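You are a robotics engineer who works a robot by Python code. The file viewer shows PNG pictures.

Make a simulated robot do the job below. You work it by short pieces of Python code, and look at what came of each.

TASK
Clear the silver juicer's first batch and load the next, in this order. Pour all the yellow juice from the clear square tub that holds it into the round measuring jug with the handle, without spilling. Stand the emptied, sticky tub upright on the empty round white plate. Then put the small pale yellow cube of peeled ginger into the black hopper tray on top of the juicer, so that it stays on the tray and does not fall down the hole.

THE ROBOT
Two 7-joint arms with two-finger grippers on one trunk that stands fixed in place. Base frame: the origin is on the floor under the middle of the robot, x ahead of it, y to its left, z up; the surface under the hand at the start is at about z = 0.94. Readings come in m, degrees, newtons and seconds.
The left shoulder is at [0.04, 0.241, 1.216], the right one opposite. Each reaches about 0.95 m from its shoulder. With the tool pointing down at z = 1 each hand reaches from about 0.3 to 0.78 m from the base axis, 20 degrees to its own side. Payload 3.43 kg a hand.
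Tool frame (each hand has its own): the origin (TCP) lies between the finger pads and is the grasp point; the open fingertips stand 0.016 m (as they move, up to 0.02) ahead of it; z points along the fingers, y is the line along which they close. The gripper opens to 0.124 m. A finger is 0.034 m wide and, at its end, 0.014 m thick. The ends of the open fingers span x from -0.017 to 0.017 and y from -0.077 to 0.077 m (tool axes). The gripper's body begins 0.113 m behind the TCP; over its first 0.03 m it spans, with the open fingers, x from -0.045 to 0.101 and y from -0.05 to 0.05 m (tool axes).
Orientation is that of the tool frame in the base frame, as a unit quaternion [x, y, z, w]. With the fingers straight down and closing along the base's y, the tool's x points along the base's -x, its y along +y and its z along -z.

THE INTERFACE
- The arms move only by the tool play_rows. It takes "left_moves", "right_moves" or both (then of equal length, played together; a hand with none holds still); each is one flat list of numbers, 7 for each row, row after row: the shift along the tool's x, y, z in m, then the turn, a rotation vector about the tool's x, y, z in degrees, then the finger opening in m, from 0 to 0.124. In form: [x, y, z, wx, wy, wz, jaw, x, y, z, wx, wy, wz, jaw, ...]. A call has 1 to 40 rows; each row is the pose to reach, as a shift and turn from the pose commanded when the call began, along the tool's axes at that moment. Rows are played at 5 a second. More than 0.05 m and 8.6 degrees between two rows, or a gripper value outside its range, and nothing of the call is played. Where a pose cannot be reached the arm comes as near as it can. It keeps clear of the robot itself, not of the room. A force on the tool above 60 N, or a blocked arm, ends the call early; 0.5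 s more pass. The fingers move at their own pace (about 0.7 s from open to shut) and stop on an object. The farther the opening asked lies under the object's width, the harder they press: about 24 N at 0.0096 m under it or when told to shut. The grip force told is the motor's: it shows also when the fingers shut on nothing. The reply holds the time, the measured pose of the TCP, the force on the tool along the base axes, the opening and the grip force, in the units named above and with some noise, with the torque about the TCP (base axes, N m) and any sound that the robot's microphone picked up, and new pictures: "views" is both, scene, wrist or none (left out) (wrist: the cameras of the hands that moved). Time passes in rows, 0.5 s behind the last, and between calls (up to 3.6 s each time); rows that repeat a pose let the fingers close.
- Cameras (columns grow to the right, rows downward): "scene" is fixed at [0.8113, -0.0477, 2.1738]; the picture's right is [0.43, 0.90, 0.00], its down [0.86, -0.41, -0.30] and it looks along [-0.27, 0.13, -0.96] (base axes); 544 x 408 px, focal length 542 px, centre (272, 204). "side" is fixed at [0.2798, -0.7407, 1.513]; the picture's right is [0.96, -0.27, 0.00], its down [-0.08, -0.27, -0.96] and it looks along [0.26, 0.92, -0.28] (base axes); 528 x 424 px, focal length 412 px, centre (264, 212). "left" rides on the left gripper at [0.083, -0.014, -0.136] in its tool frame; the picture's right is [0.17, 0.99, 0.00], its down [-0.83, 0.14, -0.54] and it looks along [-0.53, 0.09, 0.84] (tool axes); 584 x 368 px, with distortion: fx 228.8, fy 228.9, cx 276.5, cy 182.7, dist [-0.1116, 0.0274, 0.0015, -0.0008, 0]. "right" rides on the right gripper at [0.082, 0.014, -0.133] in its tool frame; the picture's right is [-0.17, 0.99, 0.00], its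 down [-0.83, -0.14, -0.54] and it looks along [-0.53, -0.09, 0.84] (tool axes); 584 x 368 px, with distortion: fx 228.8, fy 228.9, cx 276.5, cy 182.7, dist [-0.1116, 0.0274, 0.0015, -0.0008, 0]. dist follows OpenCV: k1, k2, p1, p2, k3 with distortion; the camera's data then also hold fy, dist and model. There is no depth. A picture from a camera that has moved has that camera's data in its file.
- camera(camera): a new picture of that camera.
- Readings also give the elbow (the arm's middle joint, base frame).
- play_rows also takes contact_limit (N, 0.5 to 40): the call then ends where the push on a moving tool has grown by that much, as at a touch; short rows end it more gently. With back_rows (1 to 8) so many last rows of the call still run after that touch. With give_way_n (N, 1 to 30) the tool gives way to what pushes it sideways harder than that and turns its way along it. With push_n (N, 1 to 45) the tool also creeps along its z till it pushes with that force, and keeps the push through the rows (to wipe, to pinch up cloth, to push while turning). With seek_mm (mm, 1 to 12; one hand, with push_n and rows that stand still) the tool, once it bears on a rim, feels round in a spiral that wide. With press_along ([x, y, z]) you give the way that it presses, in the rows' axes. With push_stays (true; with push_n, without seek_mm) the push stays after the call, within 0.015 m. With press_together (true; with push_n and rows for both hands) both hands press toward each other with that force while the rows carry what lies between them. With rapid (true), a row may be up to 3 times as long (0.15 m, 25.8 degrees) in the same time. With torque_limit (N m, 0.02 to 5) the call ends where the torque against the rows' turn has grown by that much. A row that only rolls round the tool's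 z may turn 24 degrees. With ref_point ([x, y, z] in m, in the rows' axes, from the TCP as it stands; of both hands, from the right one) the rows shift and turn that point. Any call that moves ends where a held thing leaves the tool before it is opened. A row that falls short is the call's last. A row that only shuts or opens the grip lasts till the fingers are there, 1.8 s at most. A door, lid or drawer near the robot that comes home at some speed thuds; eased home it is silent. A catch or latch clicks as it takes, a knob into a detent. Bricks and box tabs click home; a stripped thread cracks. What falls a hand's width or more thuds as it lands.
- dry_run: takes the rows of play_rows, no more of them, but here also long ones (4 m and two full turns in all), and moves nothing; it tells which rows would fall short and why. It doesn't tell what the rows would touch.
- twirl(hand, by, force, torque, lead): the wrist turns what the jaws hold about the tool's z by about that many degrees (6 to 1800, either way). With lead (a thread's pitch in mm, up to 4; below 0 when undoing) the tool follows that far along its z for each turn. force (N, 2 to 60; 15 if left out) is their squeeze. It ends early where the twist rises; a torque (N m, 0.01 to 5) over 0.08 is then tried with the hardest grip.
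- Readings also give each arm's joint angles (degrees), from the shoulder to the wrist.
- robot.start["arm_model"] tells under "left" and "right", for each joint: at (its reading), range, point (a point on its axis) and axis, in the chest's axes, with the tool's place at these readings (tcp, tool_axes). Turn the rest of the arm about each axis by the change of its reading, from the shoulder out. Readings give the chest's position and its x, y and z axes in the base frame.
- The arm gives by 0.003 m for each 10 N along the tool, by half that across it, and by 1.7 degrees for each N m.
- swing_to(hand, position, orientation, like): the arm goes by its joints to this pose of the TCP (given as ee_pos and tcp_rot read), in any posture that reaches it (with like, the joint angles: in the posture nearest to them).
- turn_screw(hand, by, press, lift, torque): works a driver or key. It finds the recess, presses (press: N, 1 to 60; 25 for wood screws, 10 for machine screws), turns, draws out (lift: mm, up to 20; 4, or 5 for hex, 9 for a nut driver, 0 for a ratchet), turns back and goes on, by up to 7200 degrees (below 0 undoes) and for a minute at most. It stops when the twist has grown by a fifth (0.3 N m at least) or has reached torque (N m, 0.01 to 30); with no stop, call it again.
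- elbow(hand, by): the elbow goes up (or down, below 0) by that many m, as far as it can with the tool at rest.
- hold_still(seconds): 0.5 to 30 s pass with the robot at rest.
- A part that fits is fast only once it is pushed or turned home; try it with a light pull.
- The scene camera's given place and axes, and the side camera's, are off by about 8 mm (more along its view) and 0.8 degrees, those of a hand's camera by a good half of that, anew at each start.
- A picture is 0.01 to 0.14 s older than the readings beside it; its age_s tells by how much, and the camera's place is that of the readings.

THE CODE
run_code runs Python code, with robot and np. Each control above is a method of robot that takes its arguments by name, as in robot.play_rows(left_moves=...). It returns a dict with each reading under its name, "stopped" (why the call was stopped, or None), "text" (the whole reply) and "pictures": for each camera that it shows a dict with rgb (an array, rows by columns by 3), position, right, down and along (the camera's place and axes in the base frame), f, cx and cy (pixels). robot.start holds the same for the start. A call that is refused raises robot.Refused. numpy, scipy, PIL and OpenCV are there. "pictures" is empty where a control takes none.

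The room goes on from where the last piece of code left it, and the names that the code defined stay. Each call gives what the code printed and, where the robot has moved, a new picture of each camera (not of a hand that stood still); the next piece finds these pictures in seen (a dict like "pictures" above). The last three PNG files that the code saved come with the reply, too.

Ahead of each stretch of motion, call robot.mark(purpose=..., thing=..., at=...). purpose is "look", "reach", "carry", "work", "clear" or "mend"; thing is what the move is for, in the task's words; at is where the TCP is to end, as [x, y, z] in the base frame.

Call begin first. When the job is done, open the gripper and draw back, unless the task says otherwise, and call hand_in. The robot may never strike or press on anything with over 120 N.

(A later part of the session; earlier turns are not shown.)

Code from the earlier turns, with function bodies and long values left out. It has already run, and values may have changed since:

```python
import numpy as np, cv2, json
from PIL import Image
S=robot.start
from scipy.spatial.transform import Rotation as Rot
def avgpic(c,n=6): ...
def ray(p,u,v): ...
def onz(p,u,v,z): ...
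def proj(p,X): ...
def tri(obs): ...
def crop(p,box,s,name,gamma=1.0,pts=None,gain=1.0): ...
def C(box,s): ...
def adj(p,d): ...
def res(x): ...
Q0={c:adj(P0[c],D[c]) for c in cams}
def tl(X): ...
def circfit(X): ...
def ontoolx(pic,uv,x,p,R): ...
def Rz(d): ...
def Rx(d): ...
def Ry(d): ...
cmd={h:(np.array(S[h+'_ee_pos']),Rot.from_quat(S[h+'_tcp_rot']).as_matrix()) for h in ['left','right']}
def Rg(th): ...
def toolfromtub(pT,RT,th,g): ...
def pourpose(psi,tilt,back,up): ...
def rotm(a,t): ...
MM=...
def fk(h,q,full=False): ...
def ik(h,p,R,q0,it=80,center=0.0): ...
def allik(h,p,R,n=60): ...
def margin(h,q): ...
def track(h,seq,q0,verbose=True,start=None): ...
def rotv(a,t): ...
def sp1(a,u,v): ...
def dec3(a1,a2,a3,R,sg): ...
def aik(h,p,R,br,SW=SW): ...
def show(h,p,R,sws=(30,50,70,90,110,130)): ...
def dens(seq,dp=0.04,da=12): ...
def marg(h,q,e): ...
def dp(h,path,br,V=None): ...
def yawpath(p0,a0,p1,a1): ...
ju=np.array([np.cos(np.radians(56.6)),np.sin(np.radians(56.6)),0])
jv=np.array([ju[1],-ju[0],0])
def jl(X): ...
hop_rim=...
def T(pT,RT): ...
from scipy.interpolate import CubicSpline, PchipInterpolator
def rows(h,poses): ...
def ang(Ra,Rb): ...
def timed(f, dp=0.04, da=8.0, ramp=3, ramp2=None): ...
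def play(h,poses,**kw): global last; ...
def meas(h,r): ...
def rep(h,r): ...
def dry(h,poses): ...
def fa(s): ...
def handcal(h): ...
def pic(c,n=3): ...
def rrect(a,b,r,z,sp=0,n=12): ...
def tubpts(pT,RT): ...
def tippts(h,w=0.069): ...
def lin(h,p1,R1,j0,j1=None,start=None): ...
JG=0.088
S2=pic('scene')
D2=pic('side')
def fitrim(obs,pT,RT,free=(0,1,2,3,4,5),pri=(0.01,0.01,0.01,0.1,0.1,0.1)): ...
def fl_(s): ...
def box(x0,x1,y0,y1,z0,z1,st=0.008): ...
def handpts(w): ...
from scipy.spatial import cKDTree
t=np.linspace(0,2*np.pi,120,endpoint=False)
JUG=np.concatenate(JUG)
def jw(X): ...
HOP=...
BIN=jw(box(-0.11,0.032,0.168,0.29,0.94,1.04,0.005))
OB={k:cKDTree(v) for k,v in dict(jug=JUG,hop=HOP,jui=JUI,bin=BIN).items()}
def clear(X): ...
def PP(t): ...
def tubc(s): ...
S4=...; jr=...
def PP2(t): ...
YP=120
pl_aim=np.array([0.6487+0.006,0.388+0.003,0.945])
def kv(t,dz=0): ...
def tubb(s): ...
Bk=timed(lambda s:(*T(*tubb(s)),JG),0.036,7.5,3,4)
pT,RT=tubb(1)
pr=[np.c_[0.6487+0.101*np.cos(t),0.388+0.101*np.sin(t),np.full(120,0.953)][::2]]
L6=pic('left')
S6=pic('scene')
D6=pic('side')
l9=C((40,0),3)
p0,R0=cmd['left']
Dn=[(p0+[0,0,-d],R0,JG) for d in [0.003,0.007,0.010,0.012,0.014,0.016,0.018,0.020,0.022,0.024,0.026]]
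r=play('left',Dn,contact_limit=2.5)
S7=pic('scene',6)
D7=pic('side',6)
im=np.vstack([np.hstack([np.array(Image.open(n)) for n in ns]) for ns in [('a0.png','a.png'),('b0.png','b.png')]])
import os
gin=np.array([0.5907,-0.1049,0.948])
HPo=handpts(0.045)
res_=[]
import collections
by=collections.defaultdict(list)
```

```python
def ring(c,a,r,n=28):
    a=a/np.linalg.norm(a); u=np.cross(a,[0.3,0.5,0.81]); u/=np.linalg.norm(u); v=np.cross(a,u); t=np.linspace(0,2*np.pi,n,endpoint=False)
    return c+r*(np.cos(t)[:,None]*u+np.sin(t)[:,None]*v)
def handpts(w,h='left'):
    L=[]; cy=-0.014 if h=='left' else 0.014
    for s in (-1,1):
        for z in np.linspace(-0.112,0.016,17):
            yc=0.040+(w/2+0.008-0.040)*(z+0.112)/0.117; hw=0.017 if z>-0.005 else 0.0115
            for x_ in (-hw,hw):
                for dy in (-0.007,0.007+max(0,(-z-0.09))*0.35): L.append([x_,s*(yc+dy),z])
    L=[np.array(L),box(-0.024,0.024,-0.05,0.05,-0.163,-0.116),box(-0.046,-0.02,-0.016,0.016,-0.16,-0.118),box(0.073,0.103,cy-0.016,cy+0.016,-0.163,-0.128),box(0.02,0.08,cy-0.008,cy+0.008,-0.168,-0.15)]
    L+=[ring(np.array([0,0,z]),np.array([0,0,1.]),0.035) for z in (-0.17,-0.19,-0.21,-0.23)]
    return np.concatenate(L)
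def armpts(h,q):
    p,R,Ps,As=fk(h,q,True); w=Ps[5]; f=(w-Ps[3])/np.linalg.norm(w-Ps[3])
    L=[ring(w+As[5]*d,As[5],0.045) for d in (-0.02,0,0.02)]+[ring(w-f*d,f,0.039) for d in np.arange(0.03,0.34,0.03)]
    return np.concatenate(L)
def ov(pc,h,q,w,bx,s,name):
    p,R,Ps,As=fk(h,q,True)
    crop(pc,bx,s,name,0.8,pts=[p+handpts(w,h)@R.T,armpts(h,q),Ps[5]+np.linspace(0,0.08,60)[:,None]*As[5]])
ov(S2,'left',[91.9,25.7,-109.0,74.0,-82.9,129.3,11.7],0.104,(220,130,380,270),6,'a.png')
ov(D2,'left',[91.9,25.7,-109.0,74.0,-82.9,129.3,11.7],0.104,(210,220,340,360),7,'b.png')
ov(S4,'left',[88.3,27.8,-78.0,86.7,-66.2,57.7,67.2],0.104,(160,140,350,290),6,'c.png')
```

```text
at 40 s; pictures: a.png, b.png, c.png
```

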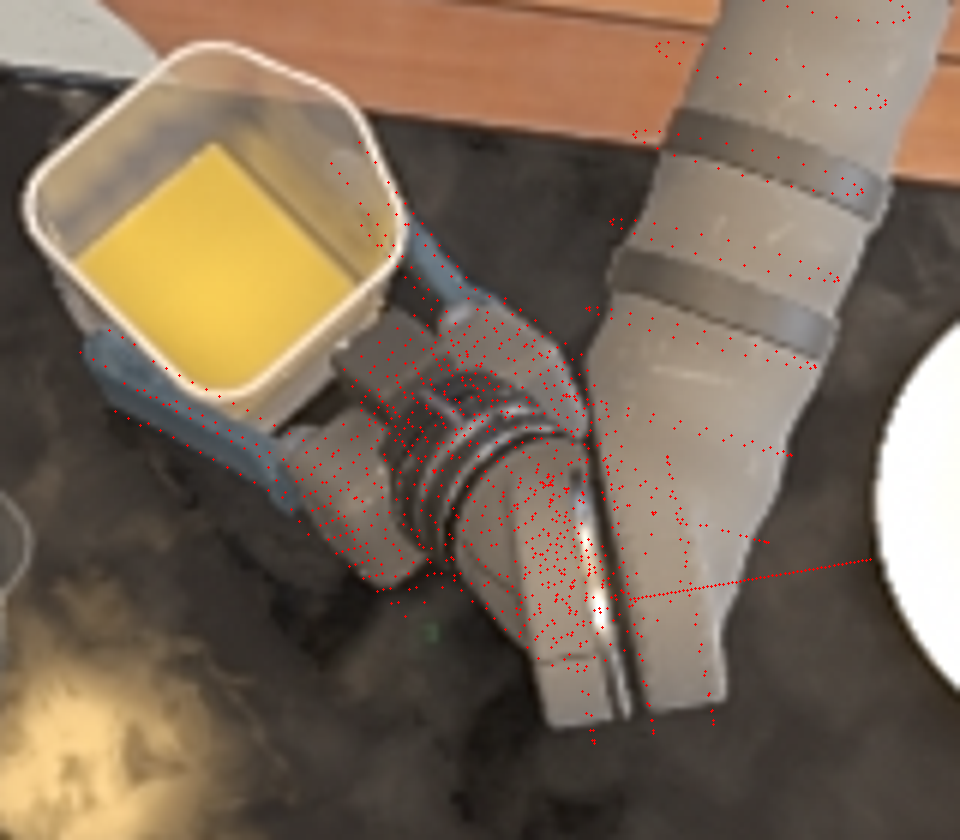

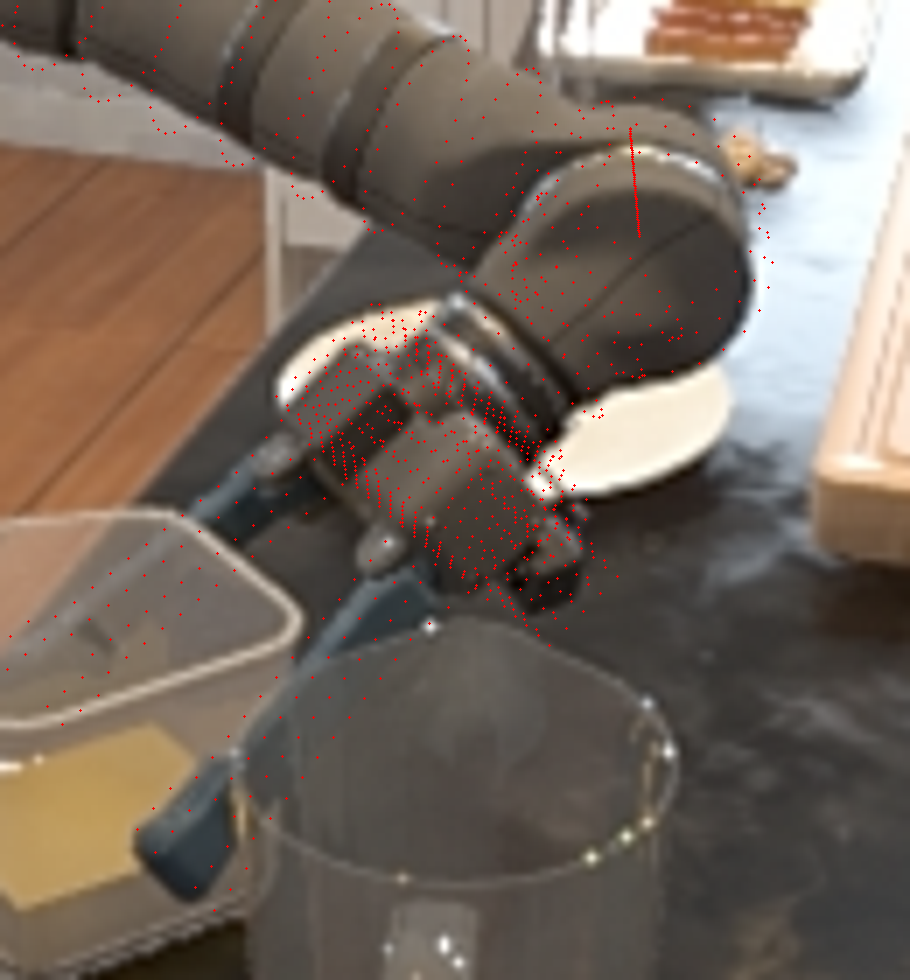

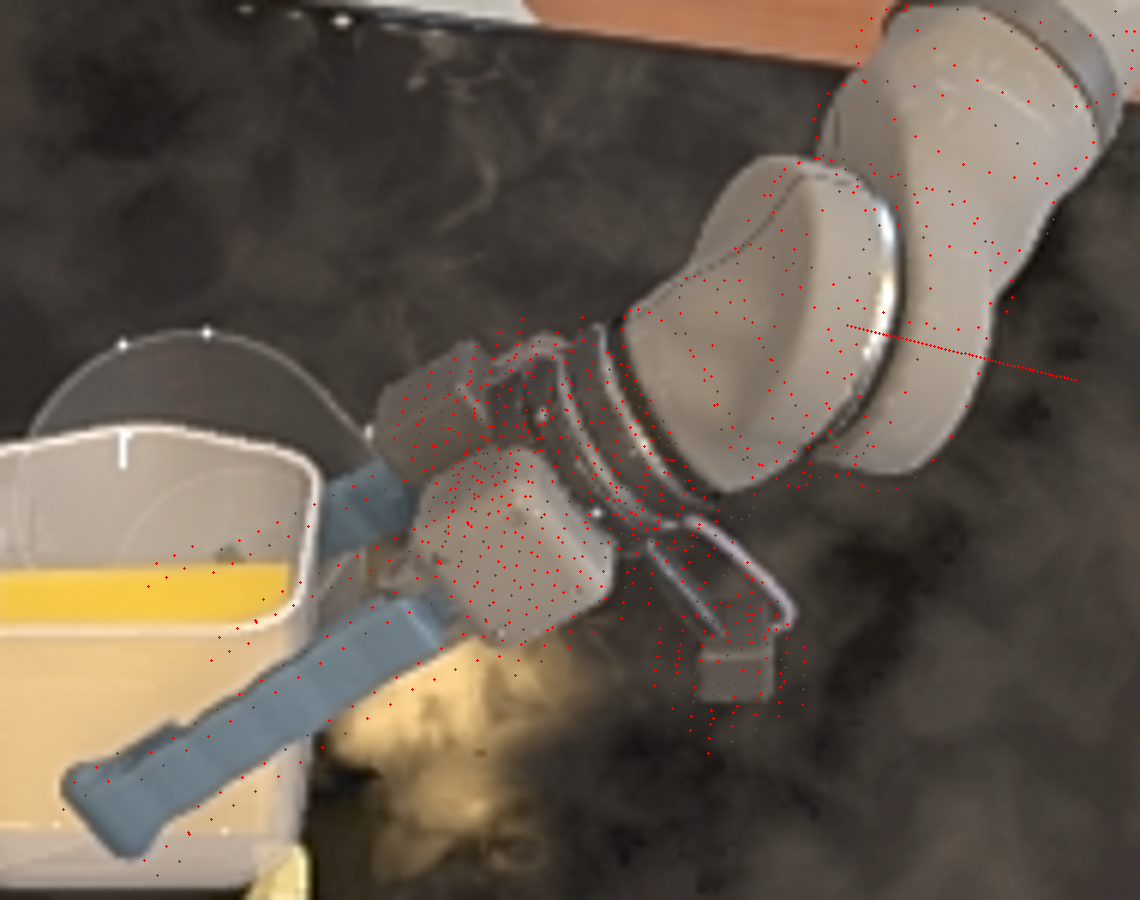

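```python
def sph(c,r,n=150):
    i=np.arange(n)+0.5; ph=np.arccos(1-2*i/n); th=np.pi*(1+5**0.5)*i
    return c+r*np.c_[np.cos(th)*np.sin(ph),np.sin(th)*np.sin(ph),np.cos(ph)]
drum=np.concatenate([jw(ring(np.array([u,0.226,1.093]),np.array([1.,0,0]),0.029 if u<0.035 else 0.042,48)) for u in np.arange(0.01,0.18,0.005)])
JUI=np.concatenate([jw(box(0.13,0.39,0.137,0.312,0.94,0.99,0.005)),jw(box(0.17,0.39,0.15,0.3,0.99,1.17,0.005)),jw(box(0.235,0.28,0.145,0.305,1.0,1.21,0.005)),drum,jw(box(0.105,0.16,0.195,0.255,1.13,1.21,0.005))])
OB['jui']=cKDTree(JUI); ALL=cKDTree(np.concatenate([JUG,HOP,JUI,BIN]))
HR=np.concatenate([handpts(0.045,'right'),sph(np.array([0,0,-0.245]),0.052)])
by=collections.defaultdict(list)
for yaw in range(-180,180,15):
    for lean in (0,5,10,15,20,30):
        for ld in ([0] if lean==0 else range(-180,180,20)):
            R=Rz(ld)@Ry(lean)@Rz(yaw-ld)@Rg(90); p=gin+[0,0,0.012]
            c=ALL.query(p+HR@R.T,distance_upper_bound=0.04)[0].min()
            by[yaw].append((round(float(c),3),lean,ld))
for k in by: print(k,by[k][0],sorted(by[k])[::-1][:6])
g9=C((192,270),24)
print([onz(Q0['scene'],*g9(*uv),0.95) for uv in [(255,255),(400,238),(460,290),(462,490),(420,518),(210,503),(255,400)]])
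```

```text
-180 (0.001, 0, 0) [(0.002, 30, 100), (0.002, 30, 80), (0.002, 30, -100), (0.002, 15, 120), (0.002, 10, 160), (0.002, 10, -40)]
-165 (0.001, 0, 0) [(0.005, 20, 80), (0.002, 30, -80), (0.002, 20, -60), (0.002, 20, -80), (0.002, 20, -140), (0.002, 15, 80)]
-150 (0.003, 0, 0) [(0.007, 15, 80), (0.007, 10, 80), (0.006, 5, 80), (0.005, 20, 80), (0.005, 10, 60), (0.004, 15, 60)]
-135 (0.002, 0, 0) [(0.013, 30, 80), (0.009, 20, 80), (0.008, 10, 60), (0.005, 15, 80), (0.005, 15, -100), (0.004, 10, -80)]
-120 (0.001, 0, 0) [(0.012, 30, 80), (0.012, 20, 60), (0.009, 15, 60), (0.006, 15, -100), (0.005, 10, 60), (0.005, 10, -80)]
-105 (0.001, 0, 0) [(0.013, 20, 60), (0.009, 15, 60), (0.008, 30, 80), (0.005, 15, -100), (0.005, 10, 60), (0.003, 20, -100)]
-90 (0.001, 0, 0) [(0.013, 20, 60), (0.01, 15, 60), (0.007, 30, 80), (0.007, 30, -120), (0.007, 10, -80), (0.006, 15, -100)]
-75 (0.002, 0, 0) [(0.012, 20, 60), (0.012, 15, -100), (0.011, 20, -100), (0.01, 30, -120), (0.009, 30, 80), (0.009, 15, 60)]
-60 (0.004, 0, 0) [(0.014, 20, -100), (0.013, 20, 60), (0.013, 15, -100), (0.011, 30, -120), (0.011, 10, -100), (0.01, 30, -140)]
-45 (0.002, 0, 0) [(0.013, 30, -120), (0.013, 20, 60), (0.012, 20, -120), (0.011, 20, -140), (0.011, 15, -80), (0.011, 15, -100)]
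-30 (0.003, 0, 0) [(0.018, 15, -120), (0.017, 20, -120), (0.014, 30, 80), (0.014, 15, -140), (0.014, 10, -140), (0.012, 15, -100)]
-15 (0.012, 0, 0) [(0.022, 5, -140), (0.02, 5, -160), (0.019, 5, 160), (0.019, 5, -120), (0.019, 5, -180), (0.017, 10, -120)]
0 (0.012, 0, 0) [(0.02, 5, 120), (0.02, 5, 100), (0.017, 10, 100), (0.017, 5, 140), (0.015, 10, 80), (0.015, 5, 160)]
15 (0.002, 0, 0) [(0.014, 20, 80), (0.014, 15, 100), (0.014, 10, 100), (0.013, 15, 80), (0.01, 15, 60), (0.01, 10, 80)]
30 (0.002, 0, 0) [(0.012, 20, 60), (0.011, 20, 80), (0.009, 20, 100), (0.009, 15, 80), (0.009, 15, 60), (0.008, 30, 80)]
45 (0.002, 0, 0) [(0.013, 20, 60), (0.011, 30, 80), (0.01, 20, 80), (0.01, 15, 60), (0.007, 10, 60), (0.005, 30, 100)]
60 (0.001, 0, 0) [(0.012, 30, 80), (0.012, 20, 60), (0.009, 15, 60), (0.006, 15, -100), (0.005, 10, 60), (0.005, 10, -80)]
75 (0.001, 0, 0) [(0.013, 20, 60), (0.009, 15, 60), (0.008, 30, 80), (0.005, 15, -100), (0.005, 10, 60), (0.003, 30, 60)]
90 (0.001, 0, 0) [(0.013, 20, 60), (0.01, 15, 60), (0.007, 30, 80), (0.007, 10, -80), (0.006, 15, -100), (0.005, 10, 60)]
105 (0.002, 0, 0) [(0.012, 20, 60), (0.012, 15, -100), (0.009, 30, 80), (0.009, 15, 60), (0.008, 15, -80), (0.007, 10, -80)]
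120 (0.004, 0, 0) [(0.013, 15, -100), (0.012, 10, -100), (0.009, 5, -100), (0.008, 30, 80), (0.008, 5, -80), (0.007, 20, -100)]
135 (0.002, 0, 0) [(0.013, 15, -100), (0.012, 20, -100), (0.012, 15, -80), (0.009, 10, -100), (0.006, 20, -80), (0.006, 10, -80)]
150 (0.001, 0, 0) [(0.008, 20, -100), (0.007, 30, -120), (0.004, 20, -120), (0.004, 15, -120), (0.003, 15, -140), (0.003, 5, -120)]
165 (0.0, 0, 0) [(0.009, 30, -120), (0.002, 30, -100), (0.002, 20, 100), (0.002, 20, -100), (0.002, 20, -140), (0.002, 15, 100)]
[array([ 0.5766, -0.1074,  0.95  ]), array([ 0.5811, -0.0945,  0.95  ]), array([ 0.588 , -0.0914,  0.95  ]), array([ 0.6052, -0.0989,  0.95  ]), array([ 0.6059, -0.1035,  0.95  ]), array([ 0.596 , -0.1206,  0.95  ]), array([ 0.589 , -0.1129,  0.95  ])]
at 40 s; pictures: none, as the robot has not moved
```

```python
p0,R0=cmd['left']
ir=PchipInterpolator([0,0.5,1],np.array([p0,p0-0.085*R0[:,2],p0-0.15*R0[:,2]+[0,0,0.05]]))
Rt=[(p0,R0,0.124)]+timed(lambda s:(ir(s),R0,0.124),0.03,5,3,2)
d=dry('left',Rt); print(len(Rt),d)
if d.startswith('every'):
    robot.mark(purpose='clear',thing='emptied tub on the white plate',at=[float(x) for x in ir(1)])
    r=play('left',Rt)
    crop(pic('left'),(100,0,460,280),3,'a.png',1.1)
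    crop(pic('scene'),(340,120,500,280),5,'b.png',1.5)
best=[]
for yaw in (-28,-24,-20,-16):
    b=[]
    for lx in range(-8,9,2):
        for ly in range(-10,5,2):
            R=Rz(yaw)@Rx(lx)@Ry(ly)@Rg(90); b.append((round(float(ALL.query(gin+[0,0,0.012]+HR@R.T)[0].min()),4),lx,ly))
    print(yaw,sorted(b)[::-1][:5],[x for x in sorted(b)[::-1] if x[1]==2][:2])
```

```text
10 every row is in reach
stop None t 42.8 pos [0.5884 0.5135 1.1274] err [ 0.0017 -0.0015  0.0005] 0.24 F [0.2, 0.9, 0.0] M [-0.01, -0.04, -0.03] w 0.124 g 0.1 q [95.5, 71.6, -88.4, 57.2, -69.8, 100.5, 71.7] elb [0.182, 0.5778, 1.2275]
{"left joints allow a turn about the tool's z of": [240.0, -100.0]}
-28 [(0.014, 8, -4), (0.0131, 8, -6), (0.0123, 6, -6), (0.0117, 8, -2), (0.0106, 6, -4)] [(0.0076, 2, -8), (0.0055, 2, -6)]
-24 [(0.0187, 8, -4), (0.0159, 8, -2), (0.0156, 6, -4), (0.0148, 6, -6), (0.0147, 8, -6)] [(0.0109, 2, -6), (0.0102, 2, -8)]
-20 [(0.0203, 6, -4), (0.0201, 8, -4), (0.0196, 8, -2), (0.0174, 4, -4), (0.0172, 6, -2)] [(0.0158, 2, -6), (0.0143, 2, -4)]
-16 [(0.0208, 6, -2), (0.0205, 4, -4), (0.0204, 6, -4), (0.0199, 8, -4), (0.0195, 2, -4)] [(0.0195, 2, -4), (0.0163, 2, -2)]
at 43 s; pictures: scene, left, side, a.png, b.png
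```

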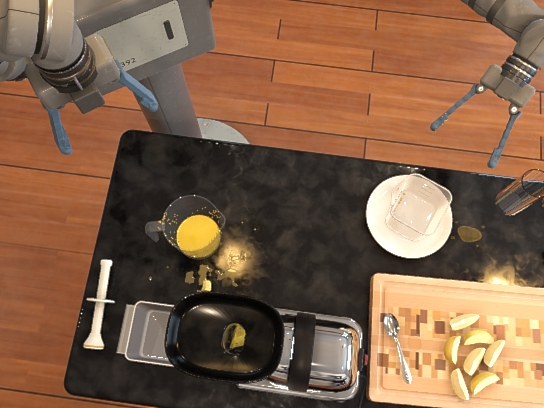

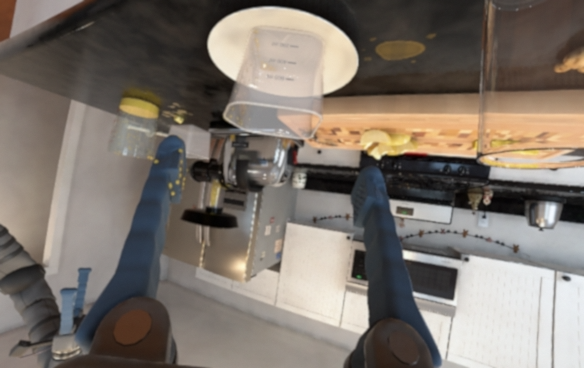

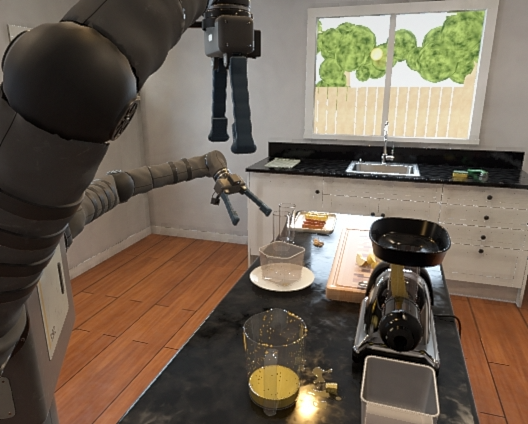

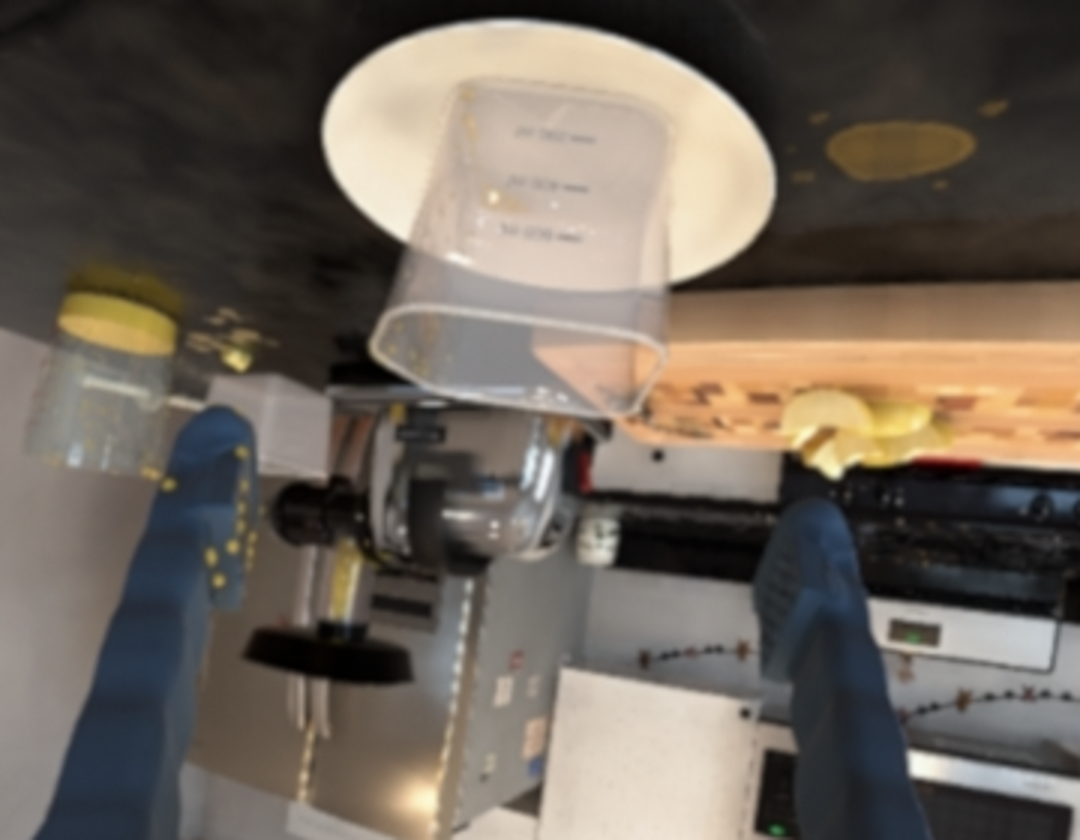

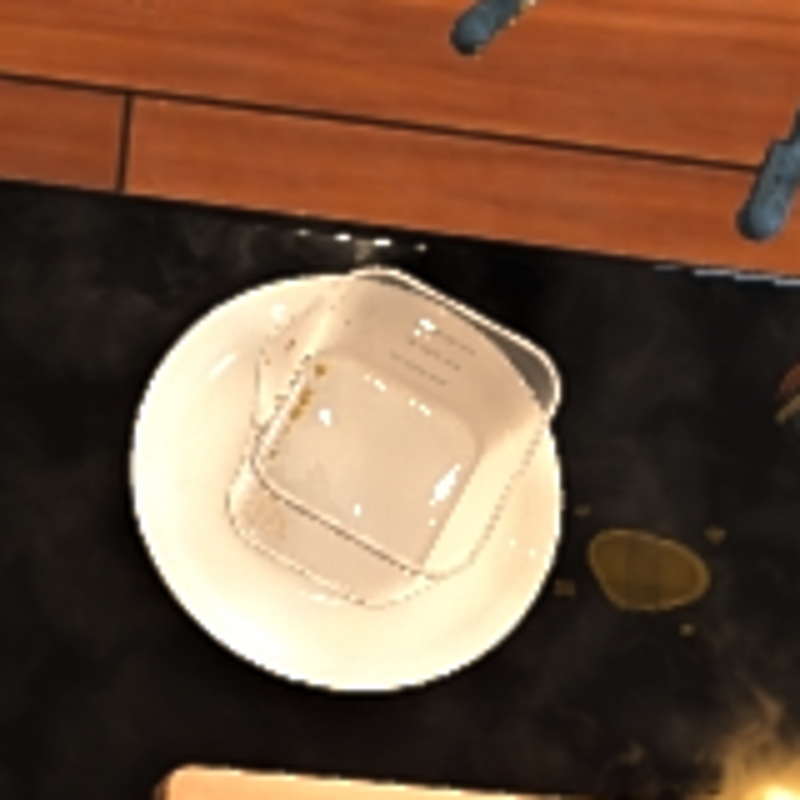

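```python
RGi=Rz(-18)@Rx(4)@Ry(-4)@Rg(90)
gin=np.array([0.5915,-0.1052,0.947])
for z in (1.30,1.25,1.2,1.16,1.12,1.08,1.04,1.0,0.98,0.96):
    b=[]
    for du in np.arange(-0.03,0.011,0.005):
        for dv in np.arange(-0.04,0.011,0.005):
            p=np.r_[gin[:2],z]+du*ju+dv*jv; c=ALL.query(p+HR@RGi.T)[0].min(); b.append((round(c-0.2*np.hypot(du,dv),4),round(c,3),round(du,3),round(dv,3)))
    print(z,clear(np.r_[gin[:2],z]+HR@RGi.T),np.array(max(b)))
OFF=np.array([0.003,0.003,0])
pgi=np.r_[gin[:2],0.96]+OFF
show('right',pgi,RGi,(20,40,60,90,120))
for sw in (10,30,60,90):
    q=aik('right',pgi,RGi,1,np.array([float(sw)]))[0][0]
    if not np.isnan(q).any(): print(sw,clear(armpts('right',q)))
hp=jw([0.072,0.222,1.238])[0]+OFF
for Rh in [Rz(-18)@Rx(4)@Ry(-18)@Rg(90),Rz(5)@Rx(4)@Ry(-16)@Rg(90),Rz(25)@Rx(2)@Ry(-16)@Rg(90)]:
    q,e,w=aik('right',hp,Rh,1,np.array([40.,70,100,130])); print(hp,np.round(q))
```

```text
1.3 {'jug': 0.199, 'hop': 0.047, 'jui': 0.114, 'bin': 0.245} [ 0.075  0.085 -0.03  -0.04 ]
1.25 {'jug': 0.151, 'hop': 0.035, 'jui': 0.088, 'bin': 0.195} [ 0.07  0.08 -0.03 -0.04]
1.2 {'jug': 0.103, 'hop': 0.044, 'jui': 0.084, 'bin': 0.146} [ 0.0789  0.089  -0.03   -0.04  ]
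1.16 {'jug': 0.068, 'hop': 0.03, 'jui': 0.068, 'bin': 0.108} [ 0.0486  0.056  -0.025  -0.03  ]
1.12 {'jug': 0.042, 'hop': 0.014, 'jui': 0.057, 'bin': 0.07} [ 0.0257  0.03   -0.02   -0.01  ]
1.08 {'jug': 0.039, 'hop': 0.018, 'jui': 0.059, 'bin': 0.039} [ 0.0268  0.029  -0.005  -0.01  ]
1.04 {'jug': 0.043, 'hop': 0.025, 'jui': 0.061, 'bin': 0.032} [ 0.0309  0.033  -0.01   -0.005 ]
1.0 {'jug': 0.035, 'hop': 0.02, 'jui': 0.041, 'bin': 0.032} [ 0.0276  0.03   -0.01   -0.005 ]
0.98 {'jug': 0.023, 'hop': 0.026, 'jui': 0.037, 'bin': 0.032} [ 0.0234  0.026  -0.01    0.005 ]
0.96 {'jug': 0.019, 'hop': 0.031, 'jui': 0.037, 'bin': 0.032} [ 0.0192  0.019   0.     -0.    ]
1 20 [ 50.   3. -24.  88.  nan  nan  nan] m nan [ 0.34 -0.25  1.  ]
1 40 [ 57.  14. -40.  88. 156. 161. 173.] m -1.0 [ 0.36 -0.31  1.04]
1 60 [  68.   22.  -59.   88. -165.  133. -157.] m -1.0 [ 0.37 -0.36  1.1 ]
1 90 [  89.   28.  -90.   88. -126.  102. -134.] m 38.0 [ 0.38 -0.38  1.21]
1 120 [ 110.   22. -122.   88.  -93.   74. -125.] m 25.0 [ 0.37 -0.36  1.32]
-1 20 [ 50.   3. -24.  88.  nan  nan  nan] m nan [ 0.34 -0.25  1.  ]
-1 40 [  57.   14.  -40.   88.  119. -161.  135.] m 3.0 [ 0.36 -0.31  1.04]
-1 60 [  68.   22.  -59.   88.  114. -133.  122.] m 31.0 [ 0.37 -0.36  1.1 ]
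-1 90 [  89.   28.  -90.   88.  118. -102.  110.] m 46.0 [ 0.38 -0.38  1.21]
-1 120 [ 110.   22. -122.   88.  129.  -74.   96.] m 25.0 [ 0.37 -0.36  1.32]
60 {'jug': 0.06, 'hop': 0.031, 'jui': 0.084, 'bin': 0.107}
90 {'jug': 0.079, 'hop': 0.032, 'jui': 0.082, 'bin': 0.131}
[ 0.7096 -0.1326  1.238 ] [[  93.    5.  -37.   52.  149.  160.  155.]
 [ 103.   12.  -65.   52. -161.  135. -176.]
 [ 116.   14.  -96.   52. -121.  113. -161.]
 [ 128.   10. -126.   52.  -85.   95. -158.]]
[ 0.7096 -0.1326  1.238 ] [[  94.    7.  -37.   49.  164.  153.  139.]
 [ 104.   14.  -66.   49. -149.  130.  163.]
 [ 116.   16.  -97.   49. -111.  110.  174.]
 [ 127.   11. -127.   49.  -76.   95.  175.]]
[ 0.7096 -0.1326  1.238 ] [[  95.    7.  -37.   46.  170.  151.  121.]
 [ 104.   14.  -67.   46. -145.  129.  142.]
 [ 116.   15.  -98.   46. -107.  110.  151.]
 [ 126.   11. -128.   46.  -73.   96.  151.]]
at 43 s; pictures: none, as the robot has not moved
```

```python
HL=np.concatenate([handpts(0.042,'left'),sph(np.array([0,0,-0.245]),0.052)])
for yaw in (-28,-24,-20,-16,-12):
    b=[]
    for lx in range(-8,9,2):
        for ly in range(-10,5,2):
            R=Rz(yaw)@Rx(lx)@Ry(ly)@Rg(90); b.append((round(float(ALL.query(gin+[0,0,0.012]+HL@R.T)[0].min()),4),lx,ly))
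    print(yaw,sorted(b)[::-1][:5],[x for x in sorted(b)[::-1] if x[1]==0][:2])
show('left',pgi,RGi,(20,40,60,90,120))
for u in (0.072,0.18):
  hp=jw([u,0.215,1.238])[0]+OFF
  for ly in (-20,-25,-30,-35,-40):
    Rh=Rz(-27)@Ry(ly)@Rg(90)
    q,e,w=aik('left',hp,Rh,1,np.array([40.,70,100])); print(u,ly,round(np.linalg.norm(w-[0.04,0.241,1.216]),3),*np.round(q))
print(MM['left']['tab'][0][-1])
```

```text
-28 [(0.0198, 2, -2), (0.0194, 4, -2), (0.019, 0, -4), (0.0188, 2, -4), (0.0184, 6, -2)] [(0.019, 0, -4), (0.0174, 0, -2)]
-24 [(0.0198, 2, -2), (0.0196, 0, -2), (0.0196, 0, -4), (0.0196, -2, -4), (0.019, -4, -4)] [(0.0196, 0, -2), (0.0196, 0, -4)]
-20 [(0.0197, -2, -4), (0.0196, -4, -4), (0.0195, 0, -4), (0.0193, -6, -4), (0.0186, -2, -2)] [(0.0195, 0, -4), (0.0174, 0, -2)]
-16 [(0.0199, -6, -2), (0.0196, -4, -4), (0.0194, -6, -4), (0.0189, -8, -4), (0.0186, -2, -4)] [(0.0166, 0, -6), (0.0158, 0, -4)]
-12 [(0.0193, -6, -4), (0.019, -8, -4), (0.0186, -8, -2), (0.0165, -4, -4), (0.0164, -6, -6)] [(0.0125, 0, -6), (0.0115, 0, -8)]
1 20 [ 61. -21. -34.  59. 130. 156. 137.] m 2.0 [0.35 0.1  1.07]
1 40 [ 67. -14. -50.  59. 161. 145. 157.] m 3.0 [0.37 0.13 1.1 ]
1 60 [  75.   -9.  -66.   59. -170.  130.  174.] m -6.0 [0.39 0.16 1.14]
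1 90 [  89.   -6.  -91.   59. -131.  108. -168.] m 4.0 [0.4  0.17 1.21]
1 120 [ 103.   -9. -116.   59.  -96.   88. -161.] m 11.0 [0.39 0.16 1.28]
-1 20 [  61.  -21.  -34.   59.   84. -156.   91.] m 2.0 [0.35 0.1  1.07]
-1 40 [  67.  -14.  -50.   59.   95. -145.   92.] m 9.0 [0.37 0.13 1.1 ]
-1 60 [  75.   -9.  -66.   59.  105. -130.   89.] m 14.0 [0.39 0.16 1.14]
-1 90 [  89.   -6.  -91.   59.  119. -108.   81.] m 17.0 [0.4  0.17 1.21]
-1 120 [ 103.   -9. -116.   59.  136.  -88.   70.] m 14.0 [0.39 0.16 1.28]
0.072 -20 0.721 [nan nan nan nan nan nan nan] [nan nan nan nan nan nan nan] [nan nan nan nan nan nan nan]
0.072 -25 0.7 [nan nan nan nan nan nan nan] [nan nan nan nan nan nan nan] [nan nan nan nan nan nan nan]
0.072 -30 0.679 [ 96. -17. -36.  39. 178. 119. 155.] [ 103.  -11.  -62.   39. -147.  107.  168.] [ 113.   -9.  -89.   39. -113.   93.  176.]
0.072 -35 0.658 [ 91. -14. -37.  51. 177. 118. 159.] [ 100.   -7.  -63.   51. -148.  104.  175.] [ 112.   -4.  -89.   51. -115.   86. -175.]
0.072 -40 0.638 [ 87. -12. -38.  60. 177. 116. 163.] [  98.   -3.  -63.   60. -150.  100. -179.] [ 112.    0.  -89.   60. -117.   81. -167.]
0.18 -20 0.737 [nan nan nan nan nan nan nan] [nan nan nan nan nan nan nan] [nan nan nan nan nan nan nan]
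0.18 -25 0.715 [nan nan nan nan nan nan nan] [nan nan nan nan nan nan nan] [nan nan nan nan nan nan nan]
0.18 -30 0.694 [ 100.  -12.  -36.   27. -173.  110.  148.] [ 105.   -7.  -64.   27. -140.  101.  156.] [ 112.   -6.  -93.   27. -107.   92.  160.]
0.18 -35 0.674 [  93.   -7.  -37.   43. -174.  111.  152.] [ 101.   -0.  -65.   43. -140.   98.  165.] [ 112.    2.  -93.   43. -107.   83.  172.]
0.18 -40 0.653 [  89.   -4.  -38.   53. -174.  109.  157.] [  99.    4.  -65.   53. -141.   94.  172.] [ 111.    7.  -93.   53. -108.   76. -179.]
0.6999734655479822
at 43 s; pictures: none, as the robot has not moved
```

```python
pS=np.array([0.535,-0.112,1.265])
q,e,w=aik('right',pS,RGi,1,np.array([100.,110,120])); print(np.round(q))
qS=q[1]; q0=np.array(S['right_joint angles']); HRo=np.concatenate([handpts(0.124,'right'),sph(np.array([0,0,-0.245]),0.052)])
cs=[]
for s in np.linspace(0,1,11):
    p,R=fk('right',q0+(qS-q0)*s); cs.append(ALL.query(p+HRo@R.T)[0].min()); print(np.round(p,3),np.round(R[:,2],2),round(cs[-1],3))
if min(cs)>0.04 and margin('right',qS)>10:
    robot.mark(purpose='reach',thing='small pale yellow cube of peeled ginger',at=[float(x) for x in pgi])
    r=robot.swing_to(hand='right',position=[float(x) for x in pS],orientation=[float(x) for x in Rot.from_matrix(RGi).as_quat()],like=[float(x) for x in qS]); last=r
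    cmd['right']=(pS.copy(),RGi.copy()); rep('right',r)
    R1=pic('right'); crop(R1,(120,20,440,368),4,'a.png',0.6,gain=1.6,pts=[gin[None],jr[0],hop_rim])
    S8=pic('scene'); crop(S8,(110,190,300,390),5,'b.png',0.7,pts=tippts('right'))
```

```text
[[ 124.   27.  -93.   82. -109.  126. -149.]
 [ 131.   26. -104.   82.  -97.  117. -147.]
 [ 137.   24. -114.   82.  -85.  109. -146.]]
[ 0.399 -0.115  1.449] [ 0.  0. -1.] 0.287
[ 0.416 -0.119  1.433] [ 0.01 -0.02 -1.  ] 0.233
[ 0.433 -0.123  1.416] [ 0.02 -0.03 -1.  ] 0.193
[ 0.449 -0.125  1.398] [ 0.03 -0.03 -1.  ] 0.169
[ 0.464 -0.126  1.38 ] [ 0.04 -0.04 -1.  ] 0.161
[ 0.479 -0.127  1.362] [ 0.05 -0.03 -1.  ] 0.172
[ 0.492 -0.126  1.343] [ 0.06 -0.03 -1.  ] 0.133
[ 0.504 -0.124  1.324] [ 0.07 -0.01 -1.  ] 0.083
[ 0.516 -0.121  1.304] [ 0.08  0.   -1.  ] 0.058
[ 0.526 -0.117  1.285] [ 0.08  0.02 -1.  ] 0.056
[ 0.535 -0.112  1.265] [ 0.09  0.04 -1.  ] 0.089
stop None t 49.0 pos [ 0.5349 -0.1126  1.2654] err [-0.0001 -0.0006  0.0004] 0.26 F [-0.3, 0.0, 0.8] M [-0.03, -0.02, 0.03] w 0.1241 g 0.0 q [130.8, 25.9, -104.2, 82.0, -95.9, 116.3, -146.3] elb [0.3043, -0.3749, 1.4334]
at 49 s; pictures: scene, right, side, a.png, b.png
```

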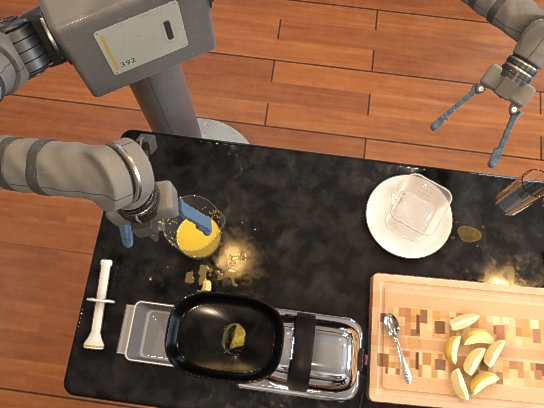

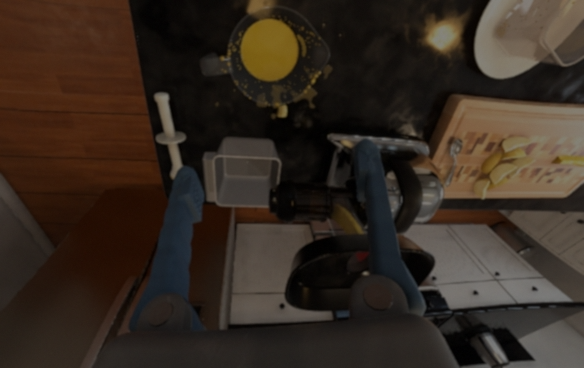

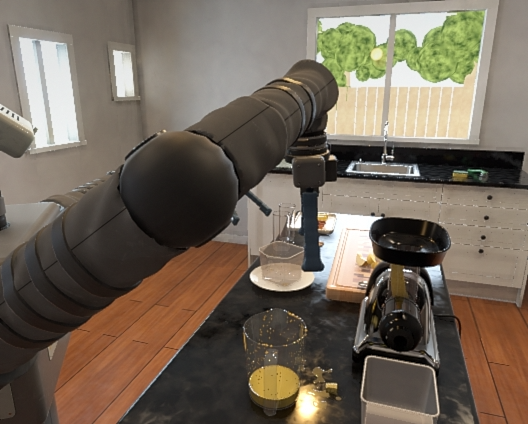

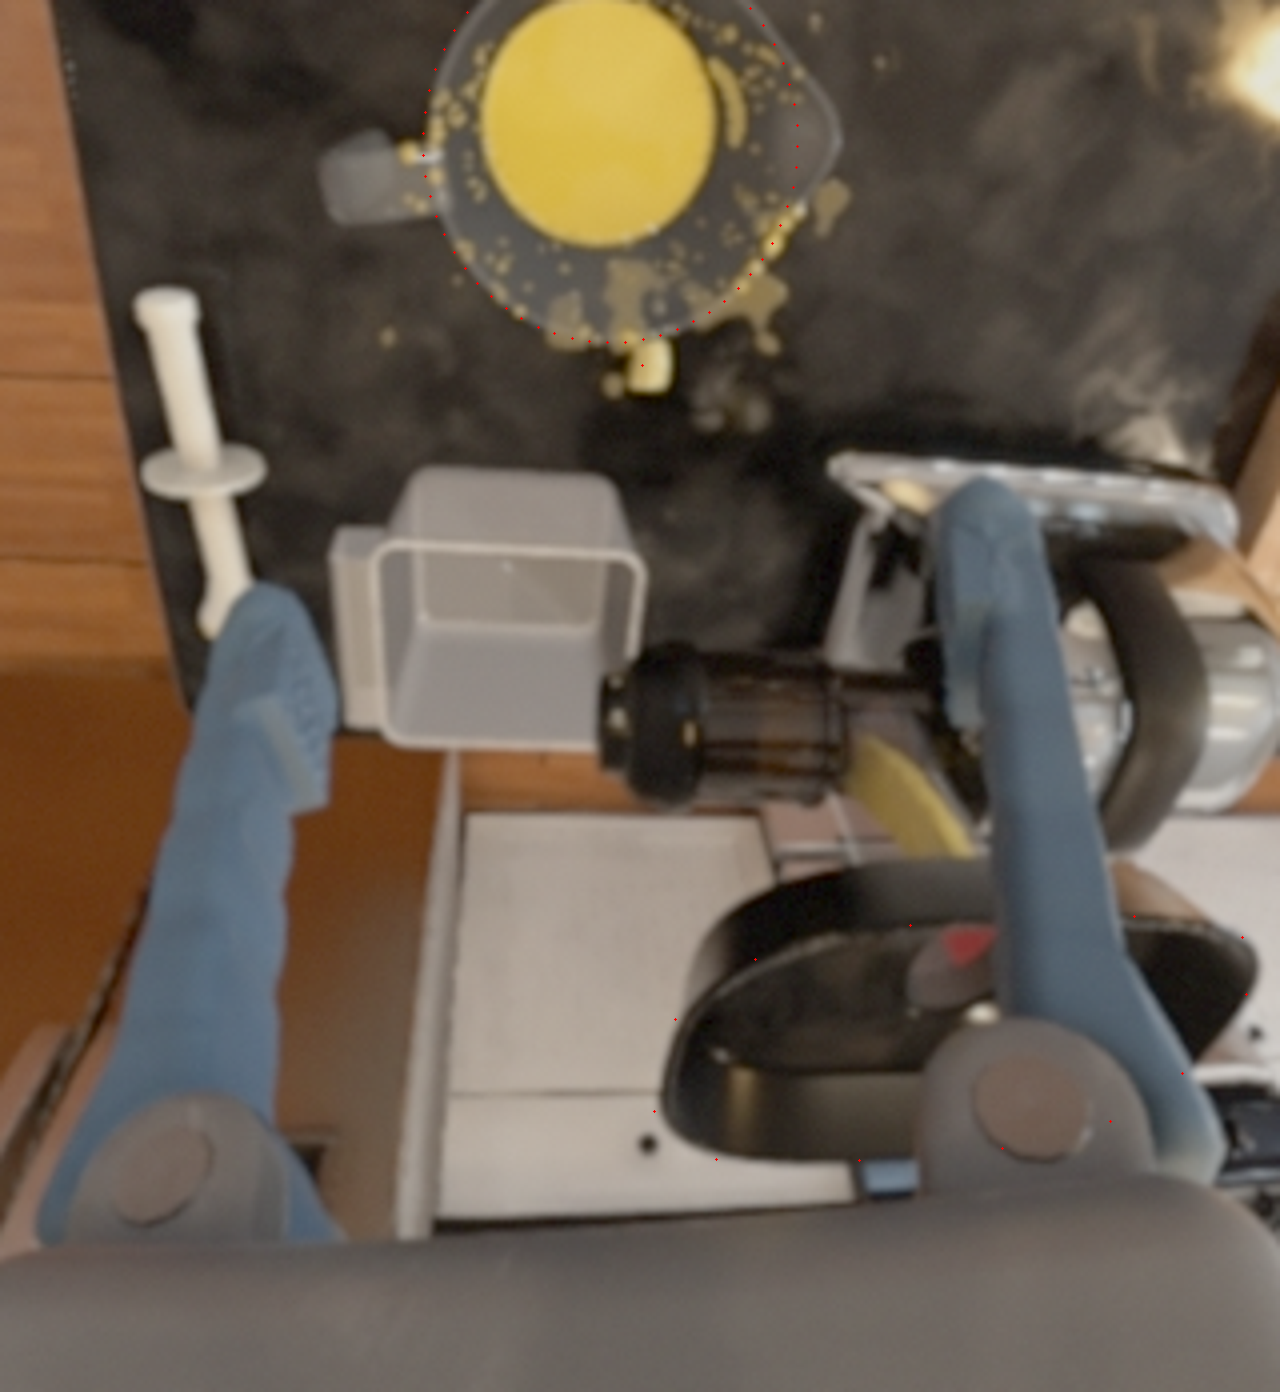

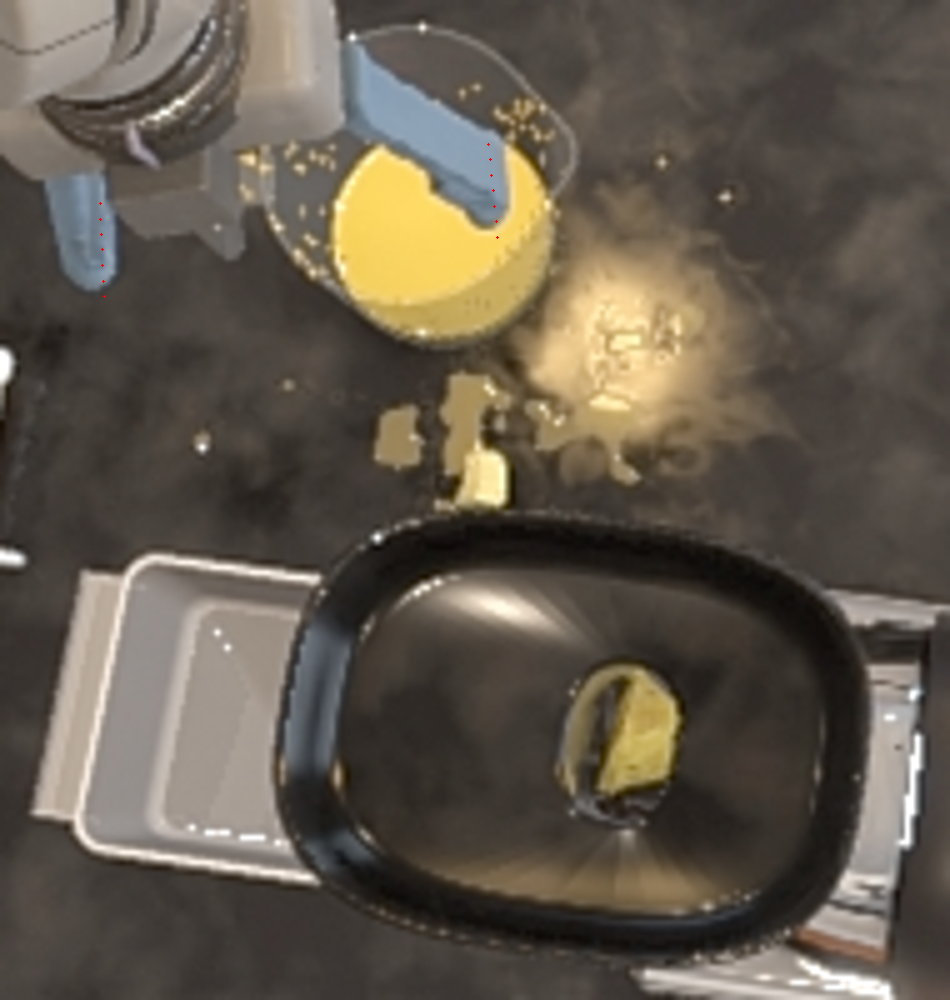

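```python
OFF=np.array([0.003,0.0025,0])
def gp(du,dv,z): return np.r_[gin[:2],z]+du*ju+dv*jv+OFF
wp=np.array([pS,gp(-0.029,-0.034,1.2),gp(-0.022,-0.021,1.16),gp(-0.015,-0.011,1.12),gp(-0.01,-0.008,1.08),gp(-0.007,-0.005,1.045)])
ig=PchipInterpolator((wp[0,2]-wp[:,2])/(wp[0,2]-wp[-1,2]),wp)
JO=0.044
Gd=timed(lambda s:(ig(s),RGi,0.124+(JO-0.124)*min(1,s/0.35)),0.028,5,2,3)
cs=[ALL.query(p-OFF+np.concatenate([handpts(min(0.124,j+0.02),'right'),sph(np.array([0,0,-0.245]),0.052)])@R.T)[0].min() for p,R,j in Gd]; print(np.round(cs,3))
hp=jw([0.072,0.222,1.238])[0]+OFF; Rh=Rz(-30)@Rx(6)@Ry(-16)@Rg(90)
d=dry('right',Gd+[(pgi,RGi,JO)]+Gd[::-1][:-2]+[(gp(-0.01,0,1.3),RGi,JO),(hp+[0,0,0.06],Rz(-30)@Rx(8)@Ry(-22)@Rg(90),JO),(hp,Rh,JO)]); print(d)
if d.startswith('every') and min(cs)>0.018:
    r=play('right',Gd)
    p,R=meas('right',r)
    R2=pic('right'); crop(R2,(160,0,400,260),5,'a.png',0.6,gain=1.6,pts=[gin[None]+OFF,jr[0]+OFF]+tippts('right',0.029))
    D9=pic('side'); crop(D9,(230,200,400,410),6,'b.png',0.7,pts=[p-OFF+handpts(JO,'right')@R.T])
```

```text
[0.089 0.087 0.086 0.075 0.051 0.033 0.029 0.029 0.032 0.035 0.034]
every row is in reach
stop None t 51.7 pos [ 0.5862 -0.1051  1.0454] err [-0.0003  0.0007  0.0004] 0.31 F [-0.4, 0.4, 0.2] M [0.01, -0.01, -0.04] w 0.0439 g 0.1 q [109.2, 27.2, -106.5, 88.4, -103.5, 93.8, -131.7] elb [0.3642, -0.3832, 1.3187]
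{"right joints allow a turn about the tool's z of": [330.0, -40.0]}
at 52 s; pictures: scene, right, side, a.png, b.png
```

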